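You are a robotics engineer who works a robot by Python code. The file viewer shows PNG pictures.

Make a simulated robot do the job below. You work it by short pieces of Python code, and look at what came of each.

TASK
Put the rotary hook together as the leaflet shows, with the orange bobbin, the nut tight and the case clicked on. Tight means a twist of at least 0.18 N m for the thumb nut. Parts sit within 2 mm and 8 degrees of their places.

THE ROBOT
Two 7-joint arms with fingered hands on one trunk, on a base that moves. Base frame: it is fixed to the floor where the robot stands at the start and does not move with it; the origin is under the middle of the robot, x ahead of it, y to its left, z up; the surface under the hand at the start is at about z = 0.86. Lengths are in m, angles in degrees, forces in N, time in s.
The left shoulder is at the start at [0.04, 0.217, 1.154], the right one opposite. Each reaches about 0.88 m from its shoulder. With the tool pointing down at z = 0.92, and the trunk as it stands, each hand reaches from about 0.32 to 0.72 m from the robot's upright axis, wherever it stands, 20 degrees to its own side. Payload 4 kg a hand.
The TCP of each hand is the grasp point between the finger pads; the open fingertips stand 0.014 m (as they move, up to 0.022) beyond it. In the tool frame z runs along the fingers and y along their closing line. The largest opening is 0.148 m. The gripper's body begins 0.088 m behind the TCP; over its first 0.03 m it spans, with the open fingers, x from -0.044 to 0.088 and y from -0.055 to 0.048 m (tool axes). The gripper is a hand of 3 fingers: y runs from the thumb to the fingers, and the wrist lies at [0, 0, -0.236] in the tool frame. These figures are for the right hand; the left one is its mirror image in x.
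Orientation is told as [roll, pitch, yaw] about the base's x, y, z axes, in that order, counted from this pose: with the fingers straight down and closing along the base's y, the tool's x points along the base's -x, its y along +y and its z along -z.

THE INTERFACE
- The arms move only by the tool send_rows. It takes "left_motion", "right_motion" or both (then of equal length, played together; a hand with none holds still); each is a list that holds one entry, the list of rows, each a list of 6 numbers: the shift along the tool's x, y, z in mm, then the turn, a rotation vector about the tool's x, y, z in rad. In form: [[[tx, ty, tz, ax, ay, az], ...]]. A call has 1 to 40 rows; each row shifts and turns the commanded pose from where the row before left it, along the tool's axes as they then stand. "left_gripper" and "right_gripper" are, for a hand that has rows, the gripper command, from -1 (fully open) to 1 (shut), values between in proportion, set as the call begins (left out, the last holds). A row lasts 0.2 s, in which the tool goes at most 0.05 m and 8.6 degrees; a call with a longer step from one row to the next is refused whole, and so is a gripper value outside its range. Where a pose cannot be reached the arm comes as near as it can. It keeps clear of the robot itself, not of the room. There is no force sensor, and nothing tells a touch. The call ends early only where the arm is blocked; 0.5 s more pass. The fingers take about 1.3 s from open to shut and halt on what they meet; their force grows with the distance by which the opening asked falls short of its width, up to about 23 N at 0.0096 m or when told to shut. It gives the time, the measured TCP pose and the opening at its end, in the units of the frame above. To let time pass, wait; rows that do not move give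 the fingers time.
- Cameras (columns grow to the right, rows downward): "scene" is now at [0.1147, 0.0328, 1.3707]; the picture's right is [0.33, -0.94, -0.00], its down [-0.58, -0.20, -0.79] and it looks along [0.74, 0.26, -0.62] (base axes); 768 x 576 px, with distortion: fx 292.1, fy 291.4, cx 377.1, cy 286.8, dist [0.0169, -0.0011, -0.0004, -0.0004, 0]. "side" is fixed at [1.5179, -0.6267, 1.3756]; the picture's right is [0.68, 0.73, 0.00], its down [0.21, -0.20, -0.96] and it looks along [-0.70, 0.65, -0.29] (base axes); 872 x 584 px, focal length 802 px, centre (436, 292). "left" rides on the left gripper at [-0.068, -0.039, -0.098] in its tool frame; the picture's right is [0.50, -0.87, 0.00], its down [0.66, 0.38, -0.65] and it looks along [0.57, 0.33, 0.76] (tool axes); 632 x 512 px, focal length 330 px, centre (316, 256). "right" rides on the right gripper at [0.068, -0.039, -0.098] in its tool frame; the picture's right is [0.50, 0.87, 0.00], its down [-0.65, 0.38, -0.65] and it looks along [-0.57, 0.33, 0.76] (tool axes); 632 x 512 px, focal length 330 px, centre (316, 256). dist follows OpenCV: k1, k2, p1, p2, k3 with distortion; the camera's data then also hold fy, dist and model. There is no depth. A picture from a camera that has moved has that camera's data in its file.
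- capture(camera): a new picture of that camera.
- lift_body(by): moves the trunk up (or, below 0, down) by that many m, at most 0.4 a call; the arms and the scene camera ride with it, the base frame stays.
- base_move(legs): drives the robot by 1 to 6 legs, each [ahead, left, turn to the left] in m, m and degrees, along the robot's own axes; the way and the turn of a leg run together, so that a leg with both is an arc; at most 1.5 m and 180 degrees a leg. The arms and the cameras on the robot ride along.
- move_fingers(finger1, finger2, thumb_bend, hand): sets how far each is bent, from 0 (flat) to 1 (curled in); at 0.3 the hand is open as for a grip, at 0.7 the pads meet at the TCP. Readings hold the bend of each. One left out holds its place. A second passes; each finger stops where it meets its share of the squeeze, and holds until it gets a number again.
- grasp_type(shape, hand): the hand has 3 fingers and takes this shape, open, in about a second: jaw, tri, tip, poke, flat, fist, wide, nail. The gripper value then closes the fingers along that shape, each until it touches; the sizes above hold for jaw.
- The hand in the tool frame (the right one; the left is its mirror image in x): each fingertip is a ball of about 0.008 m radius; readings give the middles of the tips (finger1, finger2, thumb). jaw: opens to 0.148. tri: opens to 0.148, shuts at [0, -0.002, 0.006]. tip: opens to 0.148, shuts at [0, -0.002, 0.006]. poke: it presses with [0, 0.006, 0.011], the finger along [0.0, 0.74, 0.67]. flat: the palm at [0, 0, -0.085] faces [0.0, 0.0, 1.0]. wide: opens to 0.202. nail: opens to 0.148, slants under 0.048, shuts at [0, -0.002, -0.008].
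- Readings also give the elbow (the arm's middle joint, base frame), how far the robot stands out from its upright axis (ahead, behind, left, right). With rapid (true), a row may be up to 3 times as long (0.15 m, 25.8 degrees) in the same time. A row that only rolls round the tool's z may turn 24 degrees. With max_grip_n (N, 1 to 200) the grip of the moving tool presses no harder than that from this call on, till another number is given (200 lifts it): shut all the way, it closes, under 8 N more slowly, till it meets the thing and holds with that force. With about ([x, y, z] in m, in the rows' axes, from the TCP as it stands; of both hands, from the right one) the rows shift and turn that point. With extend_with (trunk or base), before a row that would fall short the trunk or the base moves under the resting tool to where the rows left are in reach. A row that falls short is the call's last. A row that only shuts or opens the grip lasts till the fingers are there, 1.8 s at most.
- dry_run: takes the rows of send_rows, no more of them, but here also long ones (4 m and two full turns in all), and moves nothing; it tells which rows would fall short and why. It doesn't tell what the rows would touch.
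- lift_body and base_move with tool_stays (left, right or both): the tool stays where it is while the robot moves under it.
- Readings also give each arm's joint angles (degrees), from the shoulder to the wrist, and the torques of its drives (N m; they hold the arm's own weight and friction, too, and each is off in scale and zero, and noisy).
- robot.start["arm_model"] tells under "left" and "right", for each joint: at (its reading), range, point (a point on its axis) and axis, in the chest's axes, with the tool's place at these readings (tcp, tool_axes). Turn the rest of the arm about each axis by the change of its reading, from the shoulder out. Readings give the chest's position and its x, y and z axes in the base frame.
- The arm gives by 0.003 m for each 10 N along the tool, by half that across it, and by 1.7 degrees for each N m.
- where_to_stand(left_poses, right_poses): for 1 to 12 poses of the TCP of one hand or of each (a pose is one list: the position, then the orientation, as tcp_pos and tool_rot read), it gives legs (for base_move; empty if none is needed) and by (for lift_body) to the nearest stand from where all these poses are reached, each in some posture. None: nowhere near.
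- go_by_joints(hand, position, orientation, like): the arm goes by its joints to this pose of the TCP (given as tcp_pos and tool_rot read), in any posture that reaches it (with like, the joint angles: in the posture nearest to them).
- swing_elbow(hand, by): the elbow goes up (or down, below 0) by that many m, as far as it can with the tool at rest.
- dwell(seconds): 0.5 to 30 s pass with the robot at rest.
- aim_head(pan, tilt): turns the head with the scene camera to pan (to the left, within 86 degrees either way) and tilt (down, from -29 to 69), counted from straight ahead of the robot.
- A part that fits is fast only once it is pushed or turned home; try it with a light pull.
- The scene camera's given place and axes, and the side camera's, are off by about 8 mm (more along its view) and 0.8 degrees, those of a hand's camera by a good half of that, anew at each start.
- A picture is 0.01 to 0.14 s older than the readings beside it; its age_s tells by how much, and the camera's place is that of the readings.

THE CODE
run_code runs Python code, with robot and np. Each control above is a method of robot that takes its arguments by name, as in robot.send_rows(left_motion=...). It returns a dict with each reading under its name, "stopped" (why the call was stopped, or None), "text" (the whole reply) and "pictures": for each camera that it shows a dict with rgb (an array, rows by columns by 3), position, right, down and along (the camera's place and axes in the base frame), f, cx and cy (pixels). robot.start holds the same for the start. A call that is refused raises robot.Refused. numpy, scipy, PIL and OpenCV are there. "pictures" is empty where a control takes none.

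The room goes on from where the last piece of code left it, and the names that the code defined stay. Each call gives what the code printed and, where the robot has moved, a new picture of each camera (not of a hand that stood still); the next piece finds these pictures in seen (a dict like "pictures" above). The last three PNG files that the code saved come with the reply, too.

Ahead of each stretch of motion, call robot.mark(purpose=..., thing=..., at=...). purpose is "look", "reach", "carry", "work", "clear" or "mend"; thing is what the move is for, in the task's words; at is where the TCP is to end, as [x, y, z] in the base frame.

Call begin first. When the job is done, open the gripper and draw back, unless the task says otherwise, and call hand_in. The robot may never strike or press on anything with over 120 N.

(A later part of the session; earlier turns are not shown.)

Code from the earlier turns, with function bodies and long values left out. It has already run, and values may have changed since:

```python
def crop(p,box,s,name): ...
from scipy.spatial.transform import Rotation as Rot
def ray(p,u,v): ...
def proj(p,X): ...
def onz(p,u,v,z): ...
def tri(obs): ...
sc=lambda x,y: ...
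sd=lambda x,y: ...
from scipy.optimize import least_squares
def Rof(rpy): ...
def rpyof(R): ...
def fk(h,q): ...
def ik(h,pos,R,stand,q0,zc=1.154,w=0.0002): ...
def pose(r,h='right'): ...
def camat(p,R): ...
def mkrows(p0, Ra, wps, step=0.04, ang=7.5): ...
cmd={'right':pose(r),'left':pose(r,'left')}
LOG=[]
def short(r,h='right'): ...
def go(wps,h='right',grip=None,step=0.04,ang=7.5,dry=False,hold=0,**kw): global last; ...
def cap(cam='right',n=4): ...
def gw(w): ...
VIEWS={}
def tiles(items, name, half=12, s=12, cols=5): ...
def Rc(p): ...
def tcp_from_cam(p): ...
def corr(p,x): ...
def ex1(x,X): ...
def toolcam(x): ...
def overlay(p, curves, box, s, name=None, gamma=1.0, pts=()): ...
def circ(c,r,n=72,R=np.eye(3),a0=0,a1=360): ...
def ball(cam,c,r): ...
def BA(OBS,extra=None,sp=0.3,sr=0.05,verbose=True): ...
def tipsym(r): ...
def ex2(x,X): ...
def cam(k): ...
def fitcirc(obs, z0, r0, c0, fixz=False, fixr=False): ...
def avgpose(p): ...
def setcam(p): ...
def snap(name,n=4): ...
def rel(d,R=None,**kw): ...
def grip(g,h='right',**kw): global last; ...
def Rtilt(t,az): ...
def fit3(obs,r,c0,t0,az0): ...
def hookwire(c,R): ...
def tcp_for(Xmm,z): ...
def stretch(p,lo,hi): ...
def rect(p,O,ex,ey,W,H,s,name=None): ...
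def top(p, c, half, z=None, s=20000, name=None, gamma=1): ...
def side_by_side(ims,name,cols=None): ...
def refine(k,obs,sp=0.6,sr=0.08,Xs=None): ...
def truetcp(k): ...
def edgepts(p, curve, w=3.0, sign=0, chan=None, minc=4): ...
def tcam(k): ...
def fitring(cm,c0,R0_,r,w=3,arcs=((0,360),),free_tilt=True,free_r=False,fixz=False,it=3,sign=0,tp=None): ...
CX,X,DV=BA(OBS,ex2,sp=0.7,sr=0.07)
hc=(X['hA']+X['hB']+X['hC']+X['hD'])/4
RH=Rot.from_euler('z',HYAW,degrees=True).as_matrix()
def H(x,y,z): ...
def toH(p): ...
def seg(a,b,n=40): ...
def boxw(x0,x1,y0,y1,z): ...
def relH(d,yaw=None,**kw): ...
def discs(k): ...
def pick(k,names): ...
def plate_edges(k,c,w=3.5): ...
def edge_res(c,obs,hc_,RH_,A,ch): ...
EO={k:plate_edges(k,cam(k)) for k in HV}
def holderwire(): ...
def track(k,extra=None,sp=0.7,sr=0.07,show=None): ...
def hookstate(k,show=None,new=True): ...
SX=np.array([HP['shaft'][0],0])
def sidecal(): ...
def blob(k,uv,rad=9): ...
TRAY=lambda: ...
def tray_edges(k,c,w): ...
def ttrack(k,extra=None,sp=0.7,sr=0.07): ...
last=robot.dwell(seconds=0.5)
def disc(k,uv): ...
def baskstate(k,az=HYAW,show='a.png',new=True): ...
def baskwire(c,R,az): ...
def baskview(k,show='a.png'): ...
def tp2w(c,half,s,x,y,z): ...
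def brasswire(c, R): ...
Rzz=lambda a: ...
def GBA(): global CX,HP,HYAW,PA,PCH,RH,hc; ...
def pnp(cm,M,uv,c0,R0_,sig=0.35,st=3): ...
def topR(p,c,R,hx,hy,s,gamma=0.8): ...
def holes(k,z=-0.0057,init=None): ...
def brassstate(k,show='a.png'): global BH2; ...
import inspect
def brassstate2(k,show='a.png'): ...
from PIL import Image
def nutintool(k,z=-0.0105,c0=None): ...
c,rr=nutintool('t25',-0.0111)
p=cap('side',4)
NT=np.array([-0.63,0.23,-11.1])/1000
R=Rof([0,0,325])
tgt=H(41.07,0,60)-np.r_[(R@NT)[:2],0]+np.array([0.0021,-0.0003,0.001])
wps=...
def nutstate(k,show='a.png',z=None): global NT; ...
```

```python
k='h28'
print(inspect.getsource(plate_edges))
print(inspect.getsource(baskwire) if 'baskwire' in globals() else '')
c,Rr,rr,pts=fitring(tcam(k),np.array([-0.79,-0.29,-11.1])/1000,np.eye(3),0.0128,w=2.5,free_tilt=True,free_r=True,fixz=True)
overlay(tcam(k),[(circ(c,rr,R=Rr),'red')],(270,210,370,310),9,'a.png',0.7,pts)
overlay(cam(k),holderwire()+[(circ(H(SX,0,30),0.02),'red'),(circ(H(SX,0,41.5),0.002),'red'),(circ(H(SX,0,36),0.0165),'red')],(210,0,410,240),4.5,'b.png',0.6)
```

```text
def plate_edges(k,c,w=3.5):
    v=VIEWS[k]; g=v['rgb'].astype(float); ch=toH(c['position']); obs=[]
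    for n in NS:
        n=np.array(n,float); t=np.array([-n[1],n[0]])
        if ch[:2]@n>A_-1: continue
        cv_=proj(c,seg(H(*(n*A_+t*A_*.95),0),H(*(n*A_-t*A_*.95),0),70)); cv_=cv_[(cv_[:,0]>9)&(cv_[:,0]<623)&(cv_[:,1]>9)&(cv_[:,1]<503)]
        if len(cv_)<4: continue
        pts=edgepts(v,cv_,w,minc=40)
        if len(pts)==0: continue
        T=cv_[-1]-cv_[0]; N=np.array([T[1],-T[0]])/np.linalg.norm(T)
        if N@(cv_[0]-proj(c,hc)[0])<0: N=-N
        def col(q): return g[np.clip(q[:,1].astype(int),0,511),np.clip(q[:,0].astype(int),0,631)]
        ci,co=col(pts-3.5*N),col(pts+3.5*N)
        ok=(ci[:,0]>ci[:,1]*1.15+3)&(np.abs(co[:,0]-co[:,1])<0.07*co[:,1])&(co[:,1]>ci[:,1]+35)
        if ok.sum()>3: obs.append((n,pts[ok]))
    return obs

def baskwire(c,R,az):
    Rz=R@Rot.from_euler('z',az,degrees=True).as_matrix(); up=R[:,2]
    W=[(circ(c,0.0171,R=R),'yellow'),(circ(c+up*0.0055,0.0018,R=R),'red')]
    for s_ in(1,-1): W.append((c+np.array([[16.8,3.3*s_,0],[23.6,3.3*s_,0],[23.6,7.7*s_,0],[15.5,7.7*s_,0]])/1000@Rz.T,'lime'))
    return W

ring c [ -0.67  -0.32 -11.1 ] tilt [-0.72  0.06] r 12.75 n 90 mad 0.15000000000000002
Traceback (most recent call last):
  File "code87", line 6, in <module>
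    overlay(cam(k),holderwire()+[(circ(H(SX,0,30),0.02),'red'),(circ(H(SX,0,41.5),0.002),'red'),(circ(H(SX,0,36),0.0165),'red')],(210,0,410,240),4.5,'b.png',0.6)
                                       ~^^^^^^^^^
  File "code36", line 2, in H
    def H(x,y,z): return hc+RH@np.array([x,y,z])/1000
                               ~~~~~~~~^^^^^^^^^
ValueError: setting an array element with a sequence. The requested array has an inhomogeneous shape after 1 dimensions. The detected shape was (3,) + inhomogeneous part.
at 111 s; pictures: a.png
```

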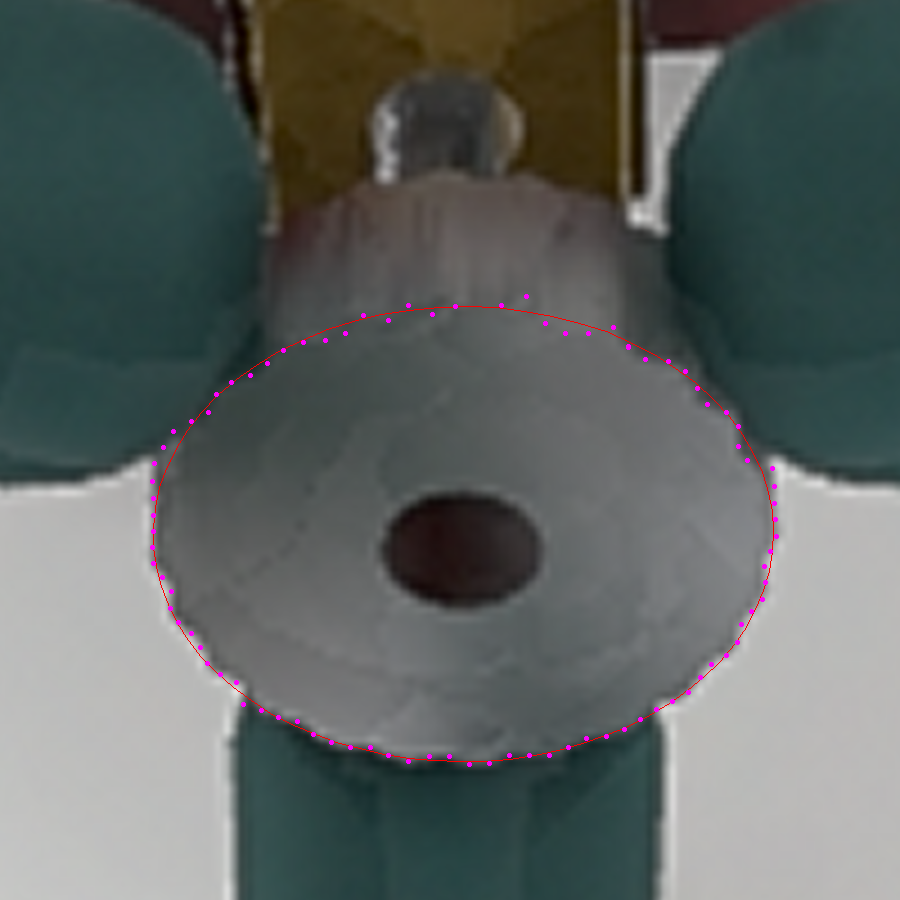

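```python
print(SX, HP)
SXm=-15.04
overlay(cam(k),holderwire()+[(circ(H(SXm,0,30),0.02),'red'),(circ(H(SXm,0,41.5),0.0018),'red'),(circ(H(SXm,0,36),0.0171),'red')],(210,0,410,240),4.5,'b.png',0.6)
for zz,r0 in ((30,0.02),(36,0.0171)):
    c,Rr,rr,pts=fitring(cam(k),H(SXm,0,zz),np.eye(3),r0,w=3,arcs=((40,320),),free_tilt=False,free_r=True,fixz=True); print(toH(c).round(2))
```

```text
[-15.0514   0.    ] {'shaft': array([-15.0444,   0.    ,  18.4317]), 'pin': array([21.023 ,  0.    , 38.6042]), 'stud': array([41.066 ,  0.    , 52.0397])}
ring c [491.2  274.48 905.94] tilt [ 0. -0.] r 21.13 n 71 mad 0.043000000000000003
[-15.03  -0.09  30.  ]
ring c [490.8  274.39 911.94] tilt [0. 0.] r 17.24 n 64 mad 0.163
[-15.44  -0.19  36.  ]
at 111 s; pictures: b.png
```

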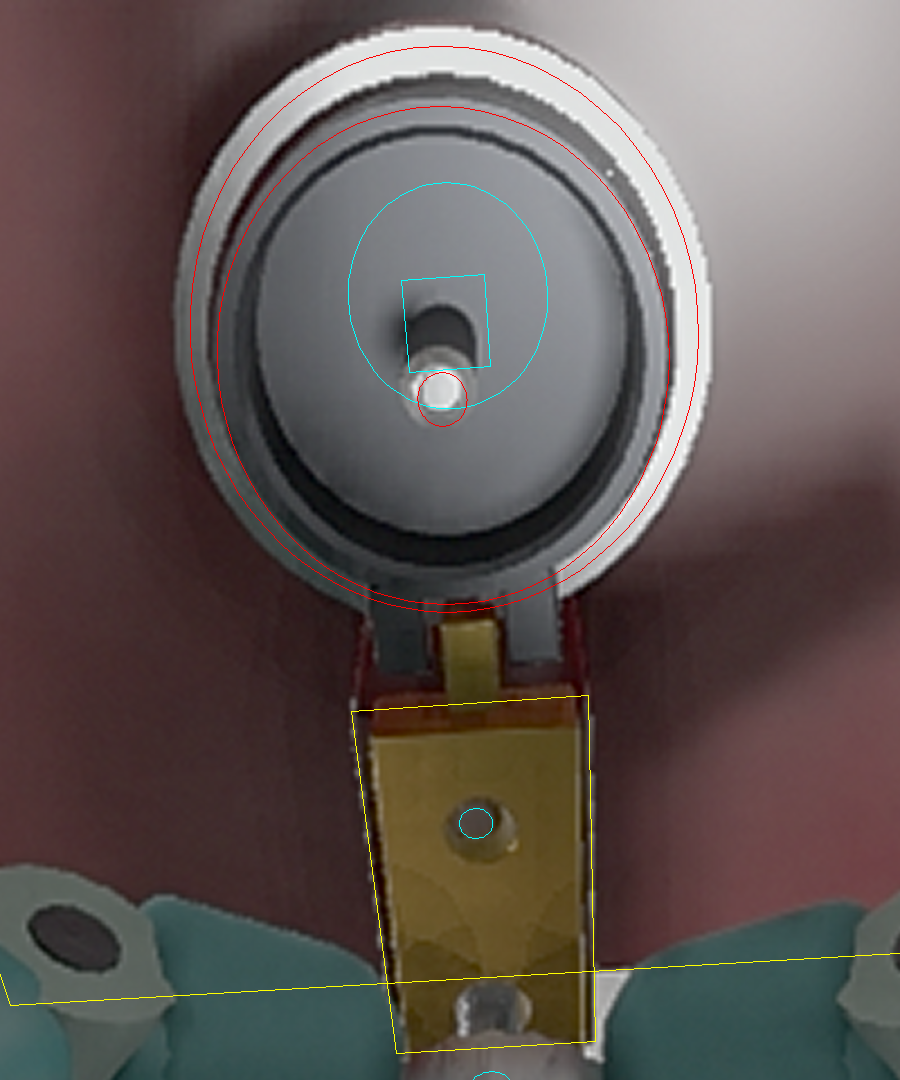

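```python
NT=np.array([-0.75,-0.3,-11.1])/1000
p,R=cmd['right']
r=go([(p+RH@np.array([0.8,-0.55,-2.5])/1000,R),(p+RH@np.array([0.8,-0.55,-7.0])/1000,R,0.002)])
nutstate('h29')
```

```text
t 112.7 stopped None tcp [0.5472, 0.274, 0.9283] [0.0, 0.0, -35.1] w 0.0227 bend [0.7, 0.7, 0.57]
  cmd [0.5495 0.2728 0.9299] [  0.   0. -35.] q [111.3, 60.0, -115.7, 120.6, -112.7, 94.0, -155.1] tau [10.83, -5.43, 4.23, -1.12, 0.1, -0.2, 0.2]
  tips [[0.0165, 0.0083, -0.0093], [-0.0181, 0.0081, -0.0091], [0.0006, -0.0184, -0.008]] chest [0.0523, 0.155, 1.1542]
h29 est [0.5471 0.2737 0.9288] [ -0.06   0.02 -35.13]
h29 dv [-0.42 -0.26  0.36  0.   -0.02  0.01] n [46, 45] cost 2.5 tcpH [40.91 -0.28 52.46] rpy [ -0.07   0.02 -35.14]
ring c [ -0.93  -0.33 -11.1 ] tilt [-0. -0.] r 3.32 n 89 mad 0.05500000000000001
  nut top H [41.51 -1.07 63.56] bottom H [41.49 -1.08 49.16] cmdH [43.32 -0.65 54.  ] turn [360.0, -20.0]
at 113 s; pictures: scene, right, side, a.png
```

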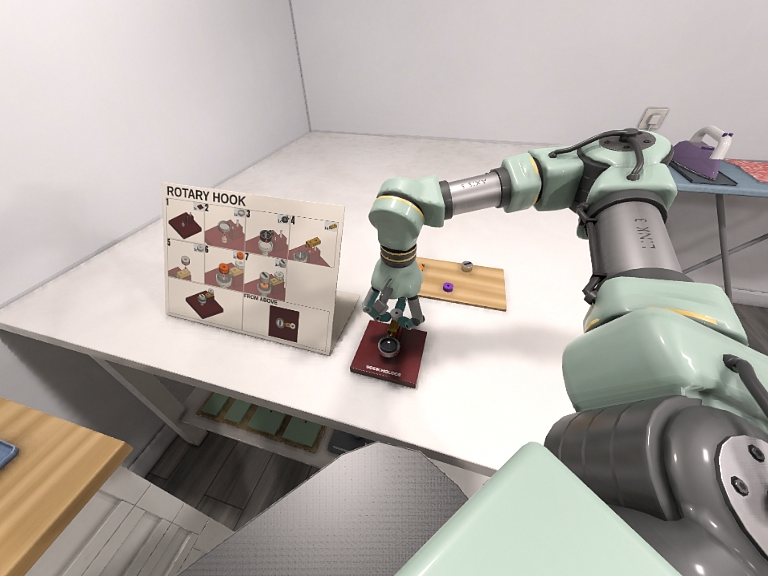

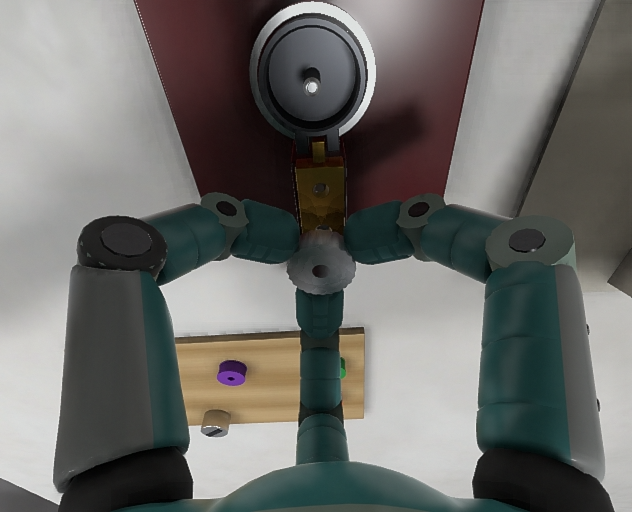

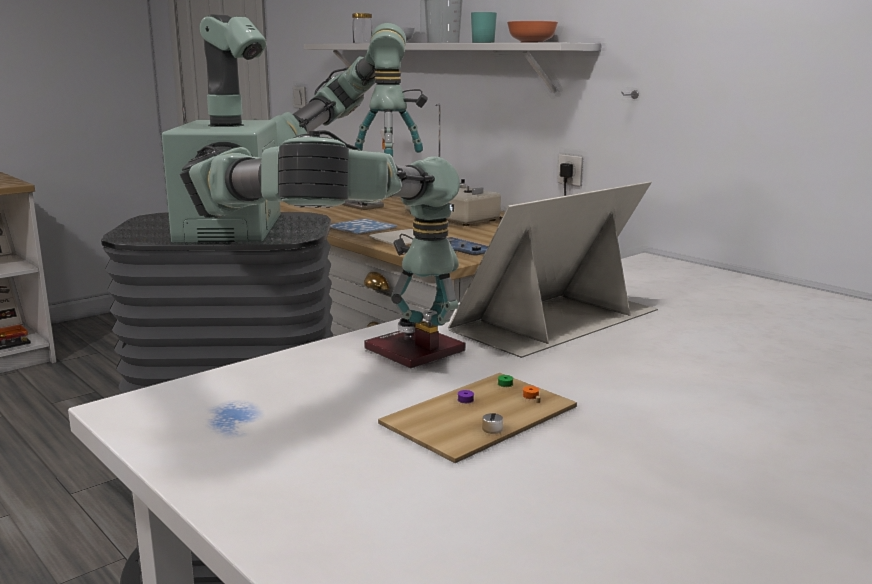

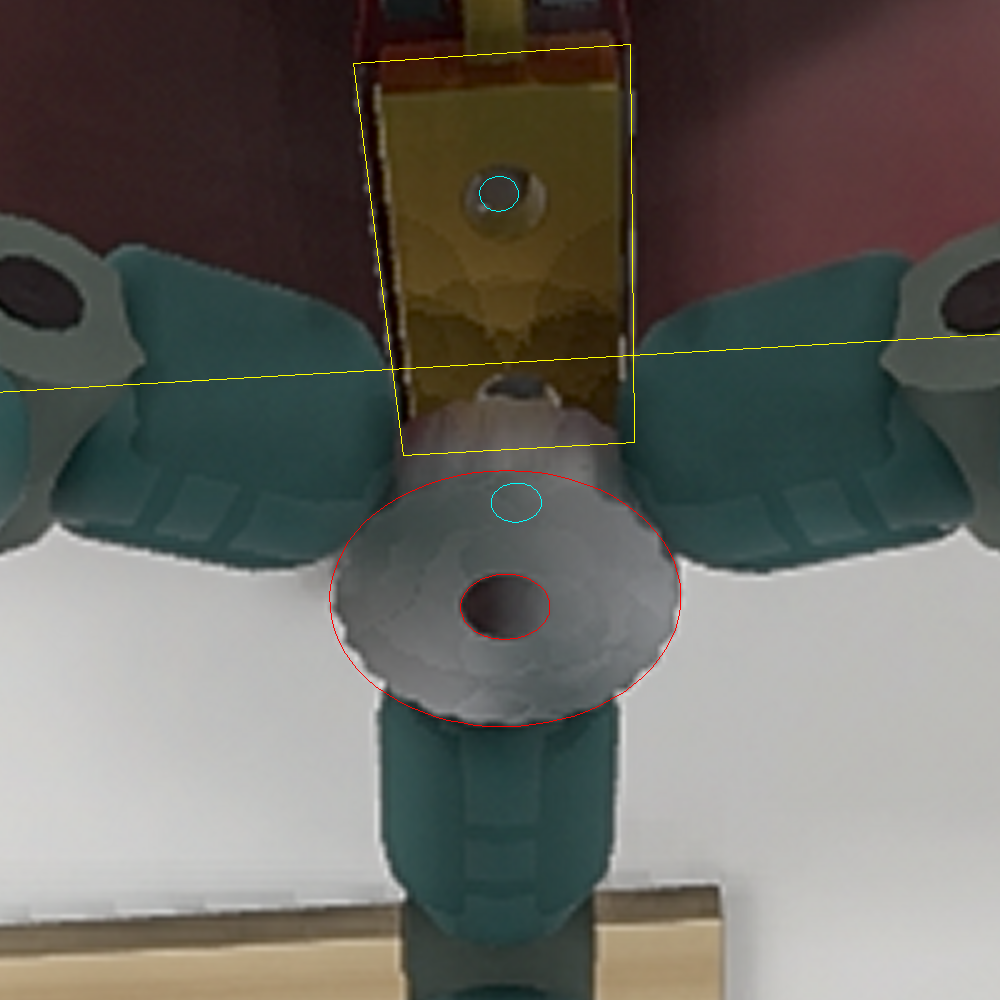

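```python
r=relH([-0.25,0.55,-4.0],step=0.002)
nutstate('h30')
```

```text
t 113.6 stopped None tcp [0.5478, 0.2739, 0.9236] [0.0, 0.0, -35.2] w 0.0221 bend [0.7, 0.7, 0.57]
  cmd [0.5493 0.2734 0.9259] [  0.   0. -35.] q [110.8, 59.9, -115.8, 120.6, -113.0, 93.5, -154.7] tau [10.78, -5.44, 3.9, -0.43, 0.13, -0.24, 0.21]
  tips [[0.0161, 0.0077, -0.0085], [-0.016, 0.0082, -0.0088], [0.0006, -0.0184, -0.008]] chest [0.0525, 0.1551, 1.1542]
h30 est [0.5482 0.2738 0.9244] [ -0.07  -0.01 -35.15]
h30 dv [-0.05 -0.12  0.15  0.01  0.   -0.  ] n [43, 45] cost 3.2 tcpH [41.93  0.29 48.28] rpy [ -0.08  -0.01 -35.15]
ring c [  0.01  -0.35 -11.1 ] tilt [-0. -0.] r 3.35 n 91 mad 0.056999999999999995
  nut top H [41.73  0.01 59.38] bottom H [41.72 -0.01 44.98] cmdH [43.07 -0.1  50.  ] turn [360.0, -20.0]
at 114 s; pictures: scene, right, side, a.png
```

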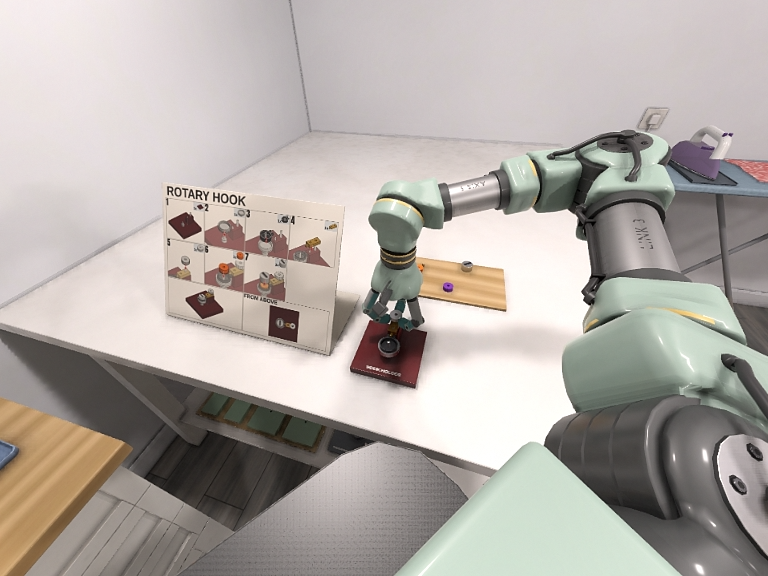

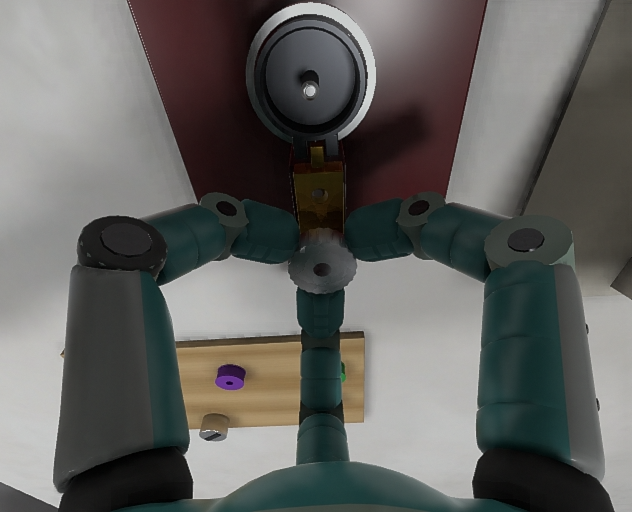

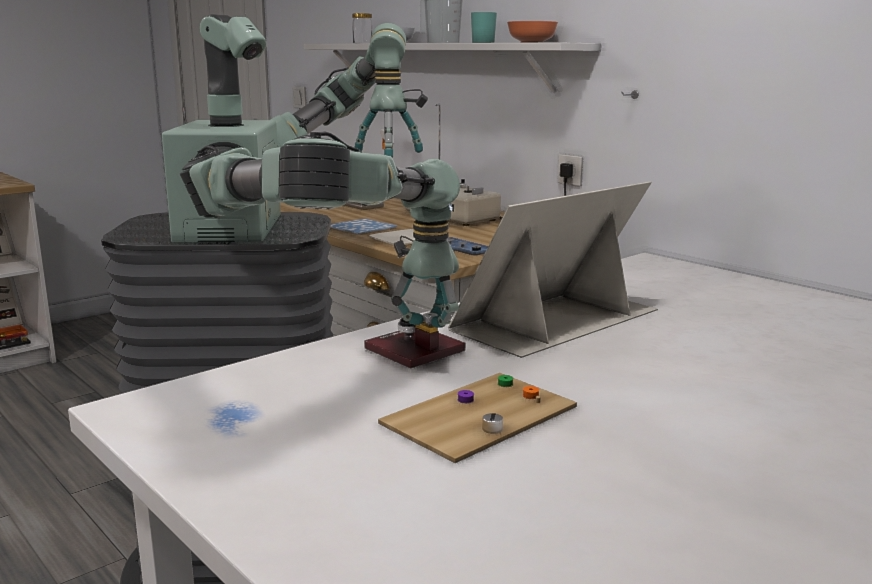

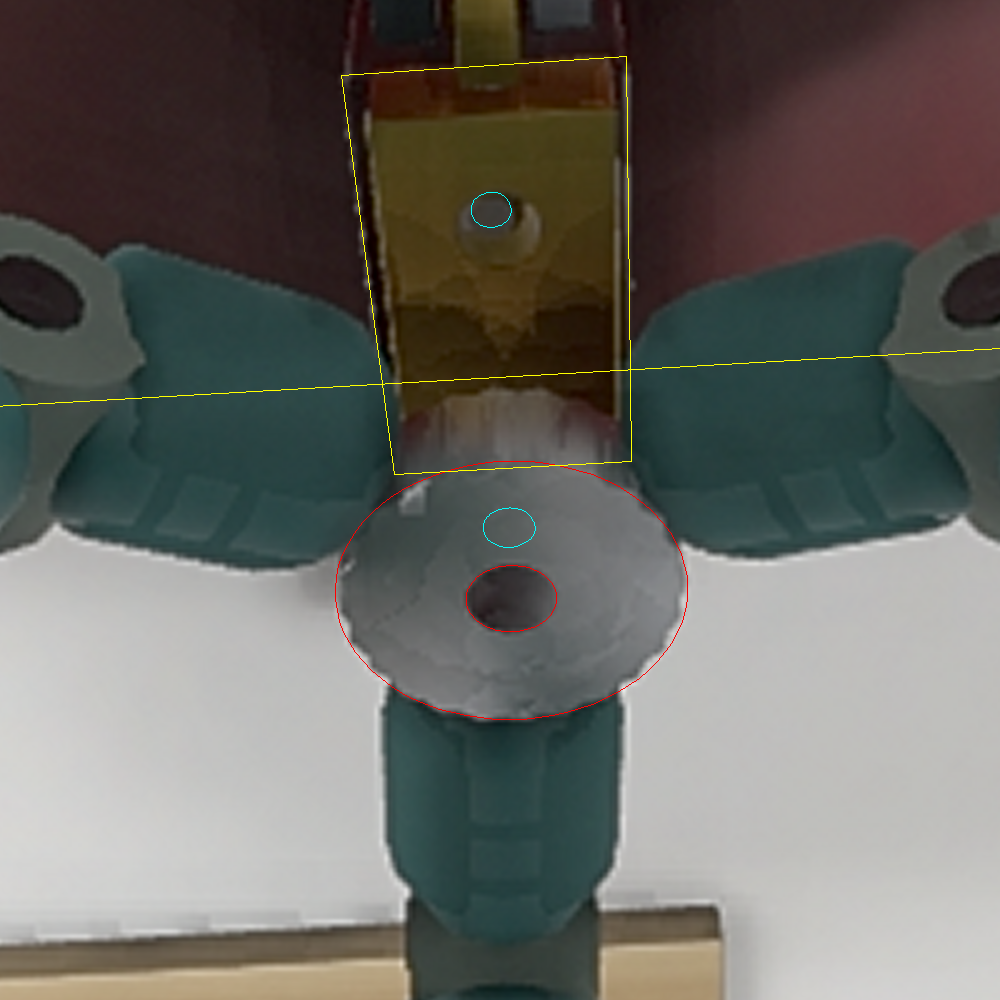

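```python
def track2(k,sp=0.7,sr=0.07):
    t,R=track(k); v=VIEWS[k]; d=DV[k].copy(); obs=EO[k]
    c=cam(k); cen=H(SXm,0,30)
    cv_=proj(c,circ(cen,0.02113,n=90,a0=45,a1=315))
    cv_=cv_[(cv_[:,0]>6)&(cv_[:,0]<626)&(cv_[:,1]>4)&(cv_[:,1]<505)]
    pts=np.zeros((0,2))
    if len(cv_)>10:
        pts=edgepts(v,cv_,2.5,minc=40)
        g=v['rgb'].astype(float); cc=proj(c,cen)[0]
        if len(pts):
            n=pts-cc; n/=np.linalg.norm(n,axis=1)[:,None]
            col=lambda q:g[np.clip(q[:,1].astype(int),0,511),np.clip(q[:,0].astype(int),0,631)]
            ci,co=col(pts-2.5*n),col(pts+2.5*n)
            ok=(co[:,0]>co[:,1]*1.15+3)&(np.abs(ci[:,0]-ci[:,1])<0.1*ci[:,1])&(ci[:,1]>co[:,1]+35)
            pts=pts[ok]
    if len(pts)>12:
        def f(d):
            c=corr(v,CX+d); out=[d[:3]/sp,d[3:]/sr]+edge_res(c,obs,hc,RH,PA,PCH)
            x=np.array([onz(c,*q,cen[2]) for q in pts])
            out.append((np.linalg.norm(x-cen,axis=1)*1000-21.13)/(0.1*np.sqrt(len(pts)/4)))
            return np.concatenate(out)
        s=least_squares(f,d,loss='soft_l1'); DV[k]=s.x; t,R=truetcp(k)
        print('   +cup',len(pts),'dv',s.x.round(2),'cost %.1f'%s.cost,'tcpH',toH(t).round(2),rpyof(R).round(2))
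    return t,R
def nutz(k,show=None,c0=None):
    t,R=track2(k)
    c,_,rr,pts=fitring(tcam(k),NT if c0 is None else c0,np.eye(3),0.00334,w=4,free_tilt=False,free_r=True,fixz=True)
    o=toH(cam(k)['position']); q=toH(t+R@c); d=q-o; s=((np.array([41.07,0])-o[:2])@d[:2])/(d[:2]@d[:2]); x=o+s*d
    print('  ==> nut top on axis',x.round(2),'in tool',(R.T@(H(*x)-t)*1000).round(2),'cmd-tcp',(toH(VIEWS[k]['cmd'][0])-toH(t)).round(2))
    if show: overlay(cam(k),[(circ(H(*x),0.0033),'red'),(circ(H(*x),0.0128),'red')]+holderwire(),(220,150,420,350),5,show,0.7)
    return x
for k in ['h28','h29','h30']: nutz(k)
r=relH([-0.2,0,-2.5],step=0.0015)
snap('h31',3); nutz('h31','a.png')
```

```text
h28 dv [-0.23  0.31 -0.33 -0.   -0.01  0.  ] n [46, 46] cost 2.5 tcpH [39.58  1.36 59.77] rpy [ -0.01  -0.01 -35.09]
   +cup 35 dv [-0.19  0.33 -0.31 -0.   -0.02 -0.  ] cost 3.0 tcpH [39.61  1.38 59.77] [ -0.02  -0.02 -35.1 ]
ring c [ -0.79  -0.29 -11.1 ] tilt [-0.  0.] r 3.3 n 91 mad 0.056999999999999995
  ==> nut top on axis [41.1   0.66 69.82] in tool [ -1.64   0.23 -10.05] cmd-tcp [ 2.91 -1.48  1.23]
h29 dv [-0.42 -0.26  0.36  0.   -0.02  0.01] n [46, 45] cost 2.5 tcpH [40.91 -0.28 52.46] rpy [ -0.07   0.02 -35.14]
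   +cup 31 dv [-0.35 -0.17  0.44 -0.   -0.03 -0.  ] cost 3.1 tcpH [41.04 -0.26 52.45] [ -0.08   0.   -35.15]
ring c [ -0.93  -0.33 -11.1 ] tilt [-0. -0.] r 3.32 n 89 mad 0.05500000000000001
  ==> nut top on axis [41.02 -1.01 64.19] in tool [ -0.41  -0.65 -11.74] cmd-tcp [ 2.29 -0.39  1.55]
h30 dv [-0.05 -0.12  0.15  0.01  0.   -0.  ] n [43, 45] cost 3.2 tcpH [41.93  0.29 48.28] rpy [ -0.08  -0.01 -35.15]
   +cup 23 dv [-0.1  -0.73 -0.38  0.02 -0.   -0.  ] cost 4.5 tcpH [41.1   0.29 48.26] [ -0.08   0.   -35.15]
ring c [  0.01  -0.35 -11.1 ] tilt [-0. -0.] r 3.35 n 91 mad 0.056999999999999995
  ==> nut top on axis [41.07  0.01 59.19] in tool [ -0.13  -0.27 -10.93] cmd-tcp [ 1.97 -0.39  1.74]
t 114.3 stopped None tcp [0.5475, 0.2743, 0.9227] [-0.1, 0.0, -35.1] w 0.0219 bend [0.7, 0.7, 0.57]
  cmd [0.5491 0.2734 0.9234] [  0.   0. -35.] q [110.4, 60.0, -115.9, 120.6, -113.3, 93.2, -154.5] tau [10.86, -4.33, 3.49, -0.34, 0.15, 0.04, 0.2]
  tips [[0.0161, 0.0077, -0.0085], [-0.016, 0.0082, -0.0088], [0.0006, -0.0184, -0.008]] chest [0.0525, 0.1552, 1.1542]
h31 est [0.5475 0.2742 0.9223] [ -0.07  -0.05 -35.13]
h31 dv [-0.32 -0.38  0.52  0.01 -0.   -0.01] n [44, 45] cost 3.7 tcpH [41.25  0.35 45.75] rpy [ -0.08  -0.04 -35.12]
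   +cup 37 dv [-0.32 -0.52  0.4   0.01 -0.01 -0.01] cost 4.4 tcpH [41.06  0.35 45.74] [ -0.08  -0.04 -35.12]
ring c [ -0.38  -0.22 -11.1 ] tilt [-0.  0.] r 3.34 n 91 mad 0.036
  ==> nut top on axis [41.07 -0.01 57.04] in tool [ -0.22  -0.31 -11.3 ] cmd-tcp [ 1.82 -0.45  1.76]
at 114 s; pictures: scene, side, a.png
```

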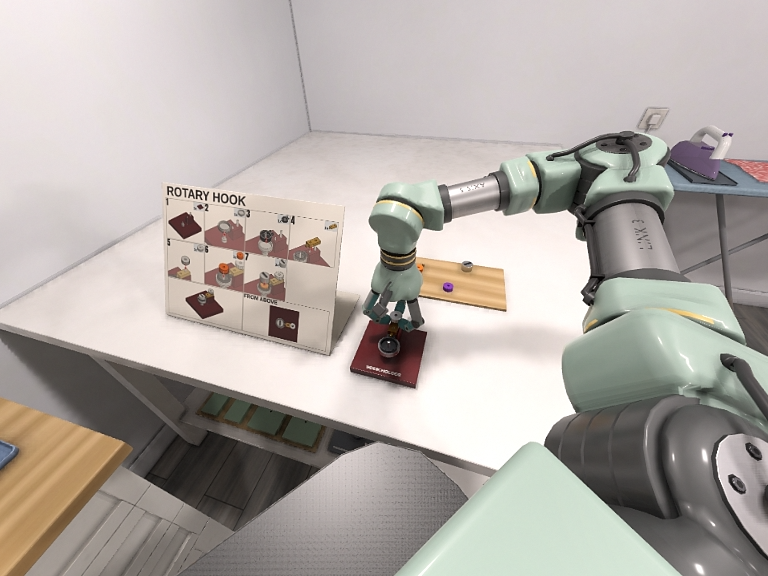

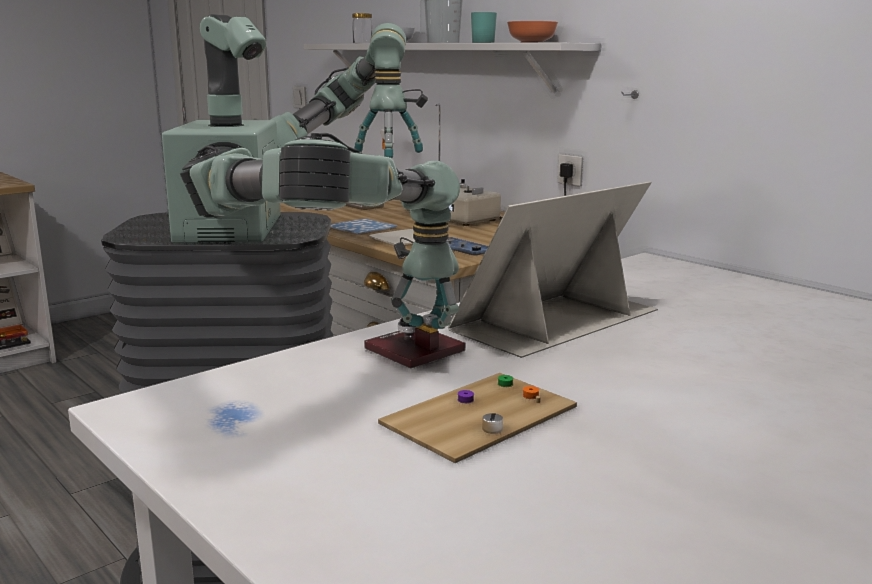

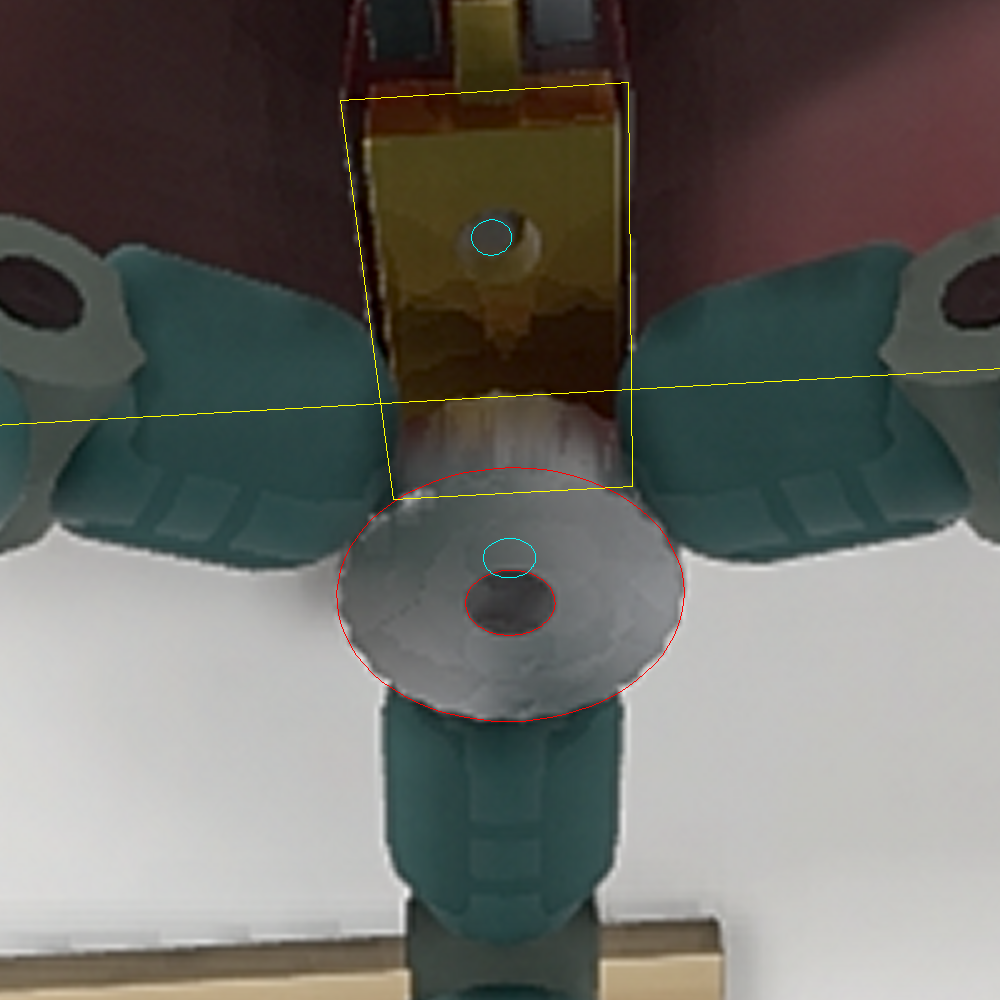

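```python
r=relH([0,0,-1.5],step=0.001)
snap('h32',3); nutz('h32','a.png')
```

```text
t 115.2 stopped None tcp [0.547, 0.2725, 0.9205] [-0.1, 0.0, -35.1] w 0.0219 bend [0.7, 0.7, 0.57]
  cmd [0.5491 0.2734 0.9219] [  0.   0. -35.] q [110.3, 60.0, -115.9, 120.8, -113.4, 93.1, -154.4] tau [9.68, -4.75, 3.12, 0.14, 0.59, 0.21, 0.12]
  tips [[0.0161, 0.0077, -0.0085], [-0.016, 0.0082, -0.0088], [0.0002, -0.0188, -0.0086]] chest [0.0526, 0.1553, 1.1543]
h32 est [0.5471 0.2735 0.921 ] [ -0.07  -0.06 -35.12]
h32 dv [ 0.08  0.01 -0.02 -0.01 -0.01  0.02] n [45, 45] cost 0.9 tcpH [40.92  0.07 45.1 ] rpy [ -0.07  -0.06 -35.14]
   +cup 38 dv [ 0.02 -0.23 -0.24  0.   -0.    0.02] cost 1.6 tcpH [40.58  0.06 45.1 ] [ -0.07  -0.05 -35.13]
ring c [ -1.09   0.61 -11.1 ] tilt [-0.  0.] r 3.36 n 91 mad 0.037
  ==> nut top on axis [41.07 -0.   56.99] in tool [ -0.45   0.21 -11.89] cmd-tcp [ 2.29 -0.16  0.9 ]
at 115 s; pictures: scene, side, a.png
```

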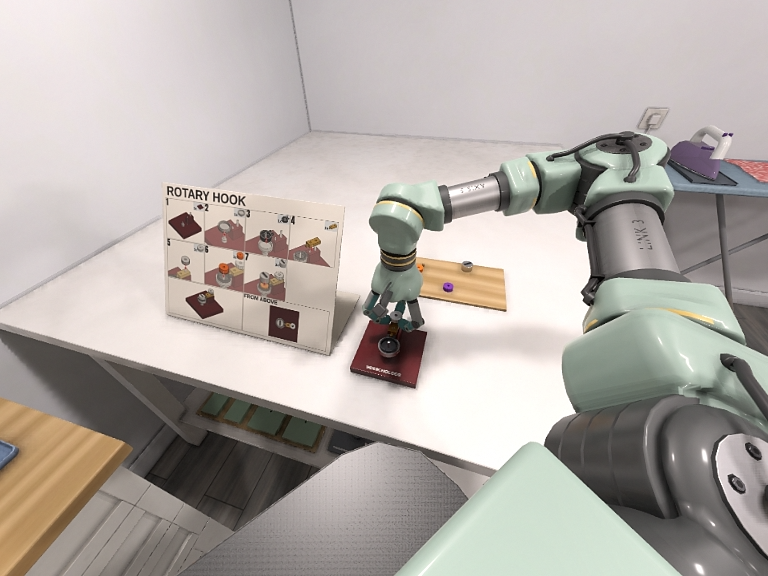

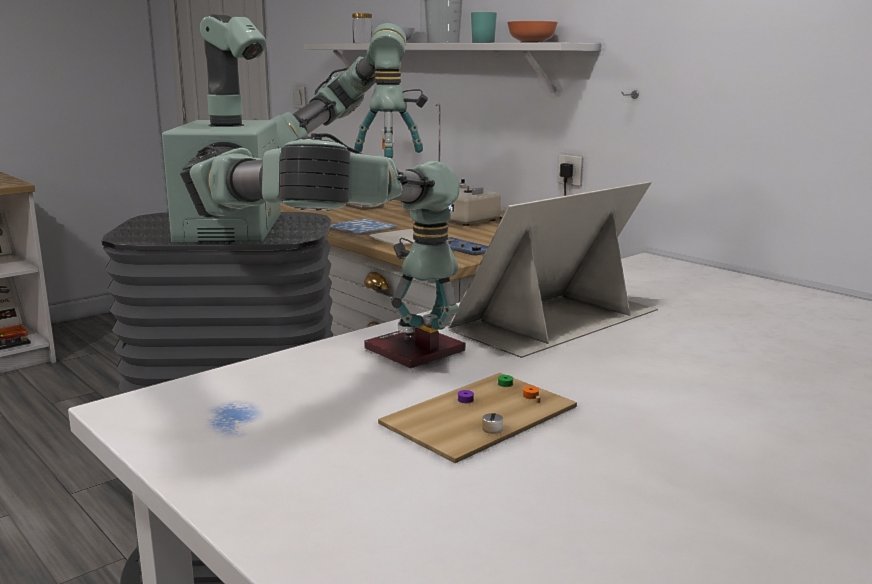

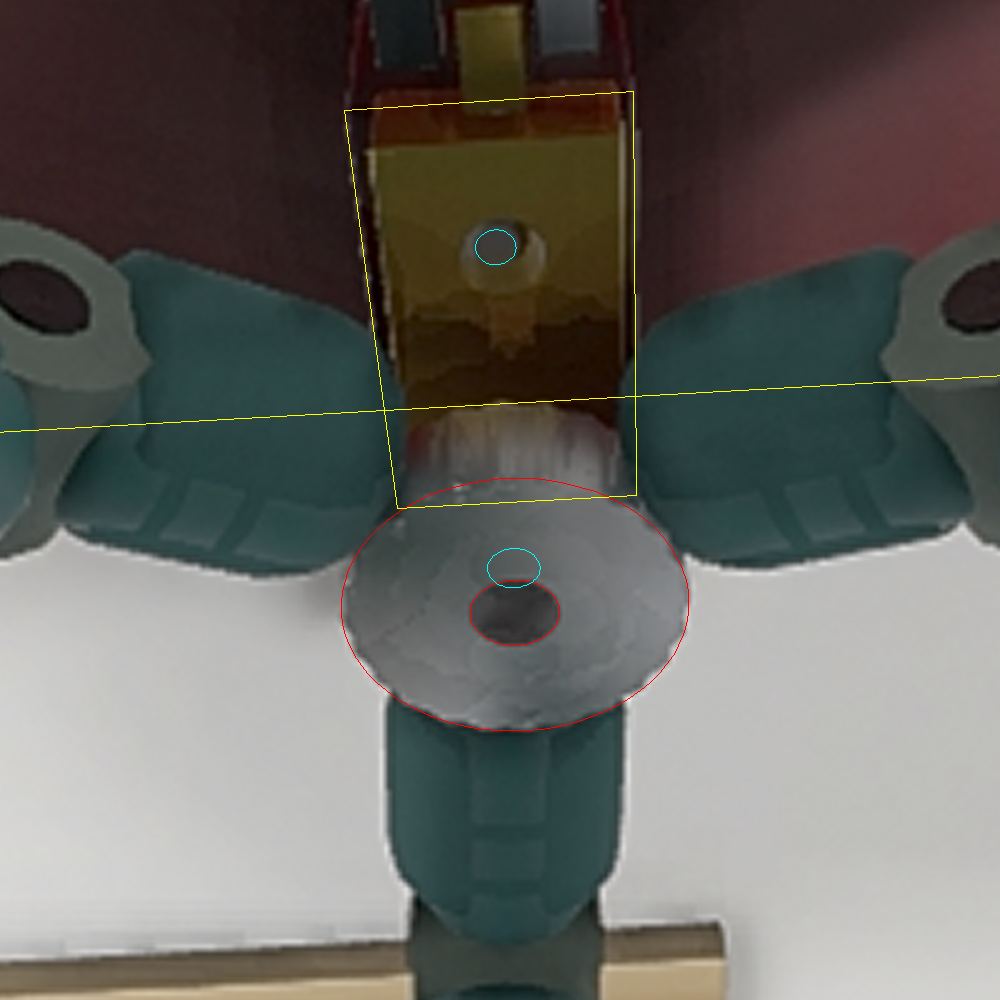

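```python
robot.mark(purpose='work',thing='thumb nut',at=[float(x) for x in H(41.07,0,43)])
def roll(deg,per=15,dz=0.0,grip=None,hold=0,**kw):
    # deg: change of psi (negative = clockwise from above); dz (mm, up +) spread over the turn
    global last
    rows=[]; n=int(np.ceil(abs(deg)/per-1e-6))
    for i in range(n): rows.append([0.,0.,float(-dz/n),0.,0.,float(-np.radians(deg)/n)])
    rows+=[[0.]*6]*hold
    a={'right_motion':[rows]}
    if grip is not None: a['right_gripper']=float(grip)
    r=robot.send_rows(**a,**kw); p,R=cmd['right']
    cmd['right']=(p+R@np.array([0,0,-dz/1000]),Rot.from_euler('z',deg,degrees=True).as_matrix()@R)
    if r['stopped']: print('STOPPED',r['text']); cmd['right']=pose(r,'right')
    last=r; LOG.append(r); short(r,'right'); return r
r=roll(-120,15)
snap('h33',3); nutz('h33','a.png')
```

```text
t 117.4 stopped None tcp [0.5472, 0.2723, 0.9203] [-0.1, -0.3, -154.9] w 0.022 bend [0.7, 0.7, 0.57]
  cmd [0.5491 0.2734 0.9219] [   0.    0. -155.] q [100.3, 61.7, -102.4, 120.4, -119.0, 101.9, -38.4] tau [10.33, -3.94, 4.22, -0.72, 0.15, -0.22, 0.21]
  tips [[0.0159, 0.0089, -0.0085], [-0.0166, 0.0089, -0.009], [0.0002, -0.0188, -0.0086]] chest [0.0527, 0.1542, 1.1536]
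h33 est [0.5475 0.2736 0.9208] [  -0.08   -0.34 -154.9 ]
h33 dv [-0.07  0.16 -0.05 -0.   -0.   -0.01] n [15, 33] cost 0.4 tcpH [41.13  0.09 44.96] rpy [  -0.09   -0.34 -154.89]
ring c [ -1.04   0.47 -11.1 ] tilt [-0.  0.] r 3.34 n 91 mad 0.049
  ==> nut top on axis [40.99  0.05 57.08] in tool [ -0.21  -0.04 -12.12] cmd-tcp [ 1.74 -0.19  1.04]
at 117 s; pictures: scene, right, side, a.png
```

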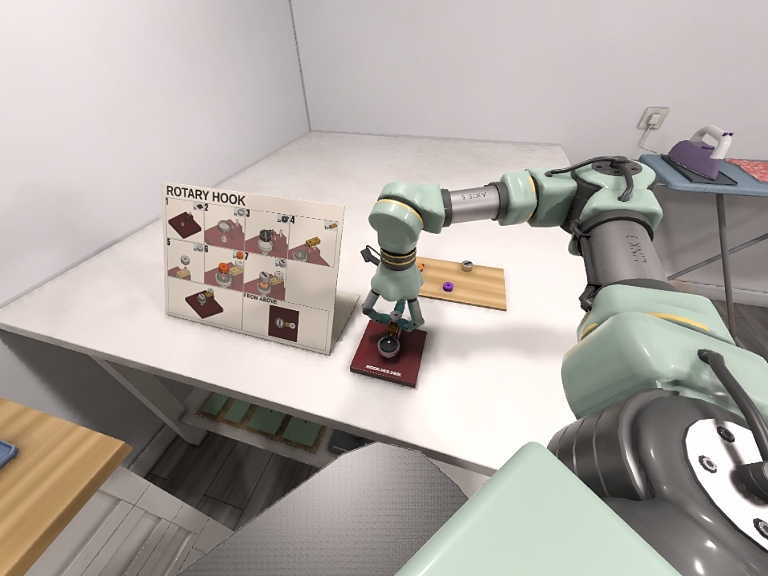

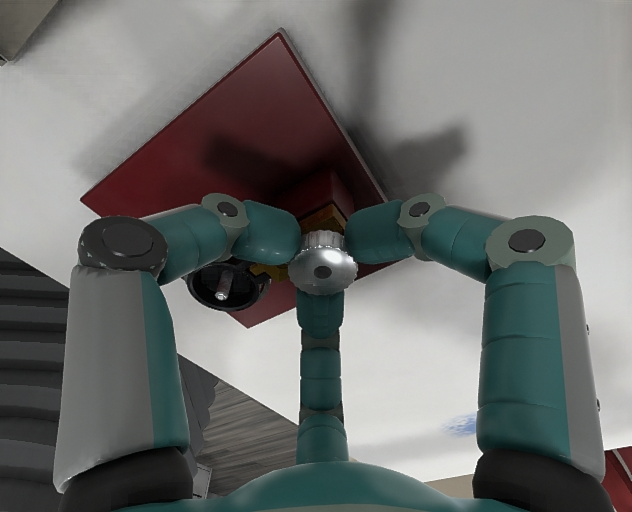

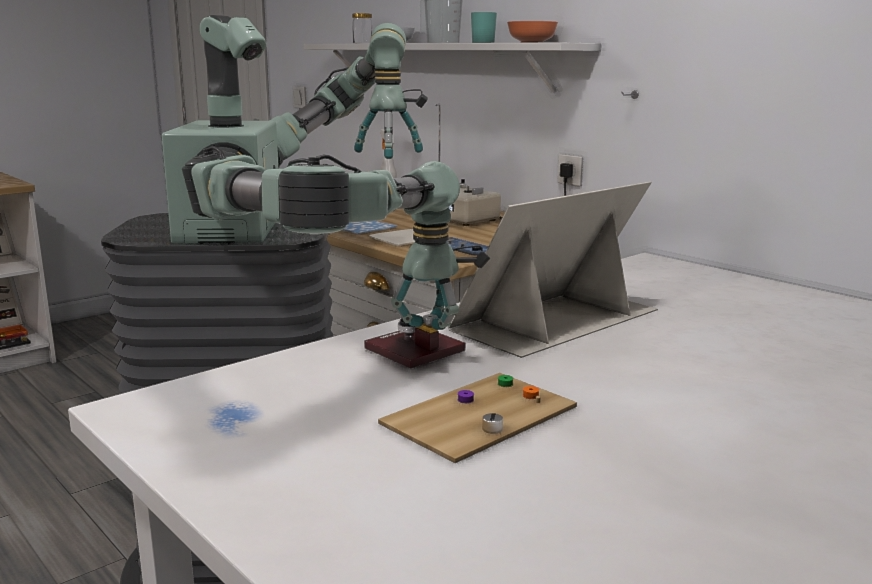

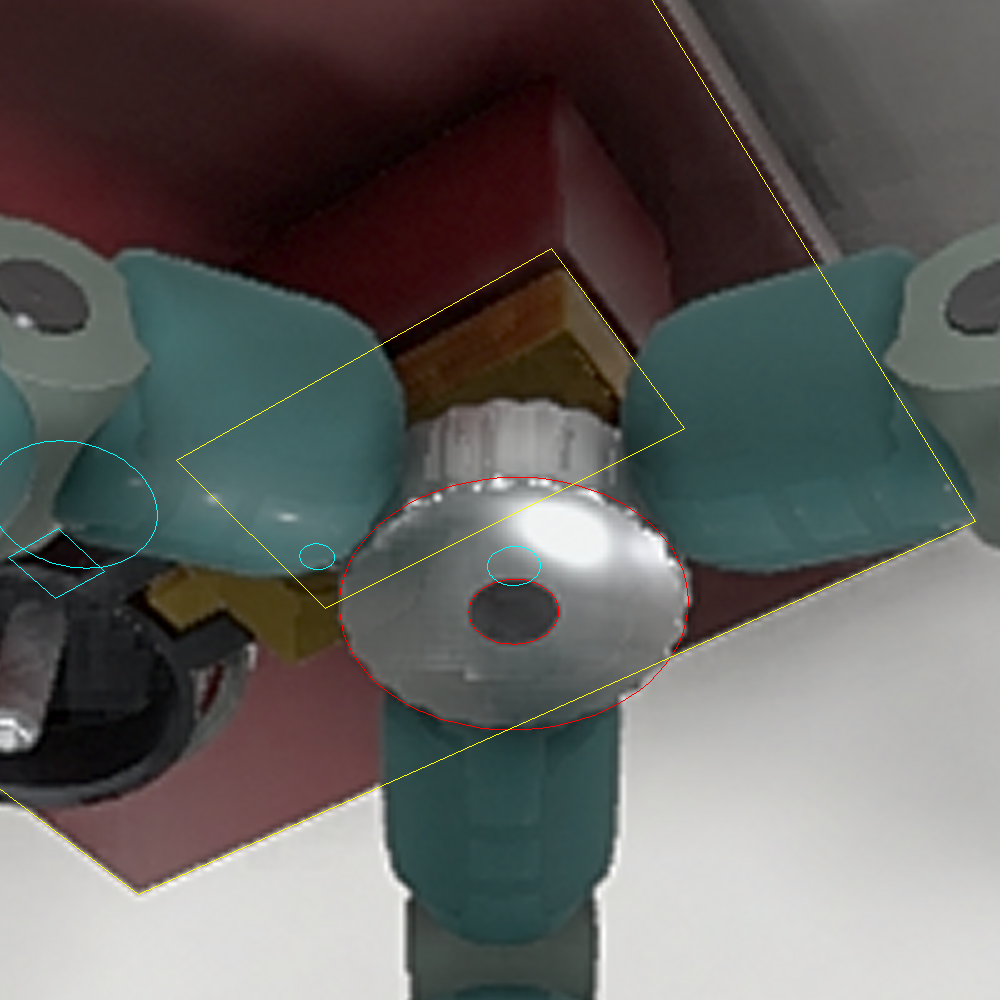

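```python
def screw(deg,dz=0.0,per=18,grip=None,hold=0,**kw):
    # first row: 8 deg with the shift dz, then pure rolls
    global last
    s=np.sign(deg); rows=[]; rem=abs(deg)
    if dz: rows.append([0.,0.,float(-dz),0.,0.,float(-s*np.radians(8))]); rem-=8
    n=int(np.ceil(rem/per-1e-6))
    rows+=[[0.,0.,0.,0.,0.,float(-s*np.radians(rem)/n)]]*n+[[0.]*6]*hold
    a={'right_motion':[rows]}
    if grip is not None: a['right_gripper']=float(grip)
    r=robot.send_rows(**a,**kw); p,R=cmd['right']
    cmd['right']=(p+R@np.array([0,0,-dz/1000]),Rot.from_euler('z',deg,degrees=True).as_matrix()@R)
    if r['stopped']: print('STOPPED',r['text']); cmd['right']=pose(r,'right')
    last=r; LOG.append(r); short(r,'right'); print('  turn left',r["right joints allow a turn about the tool's z of"]); return r
r=screw(-170,dz=-0.4)
snap('h34',3); nutz('h34','a.png')
```

```text
t 120.0 stopped None tcp [0.5466, 0.2725, 0.92] [0.0, 0.4, 34.9] w 0.0216 bend [0.7, 0.7, 0.57]
  cmd [0.5491 0.2734 0.9215] [ 0.  0. 35.] q [81.9, 61.8, -79.6, 120.6, -130.4, 116.4, 124.9] tau [10.53, 1.02, 3.72, 0.0, 0.37, 0.27, 0.22]
  tips [[0.0167, 0.0072, -0.0079], [-0.0162, 0.009, -0.0087], [-0.0002, -0.0191, -0.0078]] chest [0.0534, 0.1556, 1.1563]
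  turn left [70.0, -310.0]
h34 est [0.547  0.2735 0.9203] [-0.03  0.36 34.92]
h34 dv [ 0.02  0.09 -0.17 -0.02  0.    0.01] n [54, 21, 11] cost 2.4 tcpH [40.75 -0.06 44.62] rpy [-0.01  0.35 34.92]
   +cup 24 dv [ 0.43 -0.08 -0.49 -0.07 -0.11 -0.07] cost 8.2 tcpH [40.52 -0.22 44.82] [-0.11  0.23 34.91]
ring c [ -0.99   0.19 -11.1 ] tilt [ 0. -0.] r 3.34 n 91 mad 0.04000000000000001
  ==> nut top on axis [41.01  0.02 56.53] in tool [ -0.5   -0.12 -11.7 ] cmd-tcp [2.36 0.12 0.78]
at 120 s; pictures: scene, right, side, a.png
```

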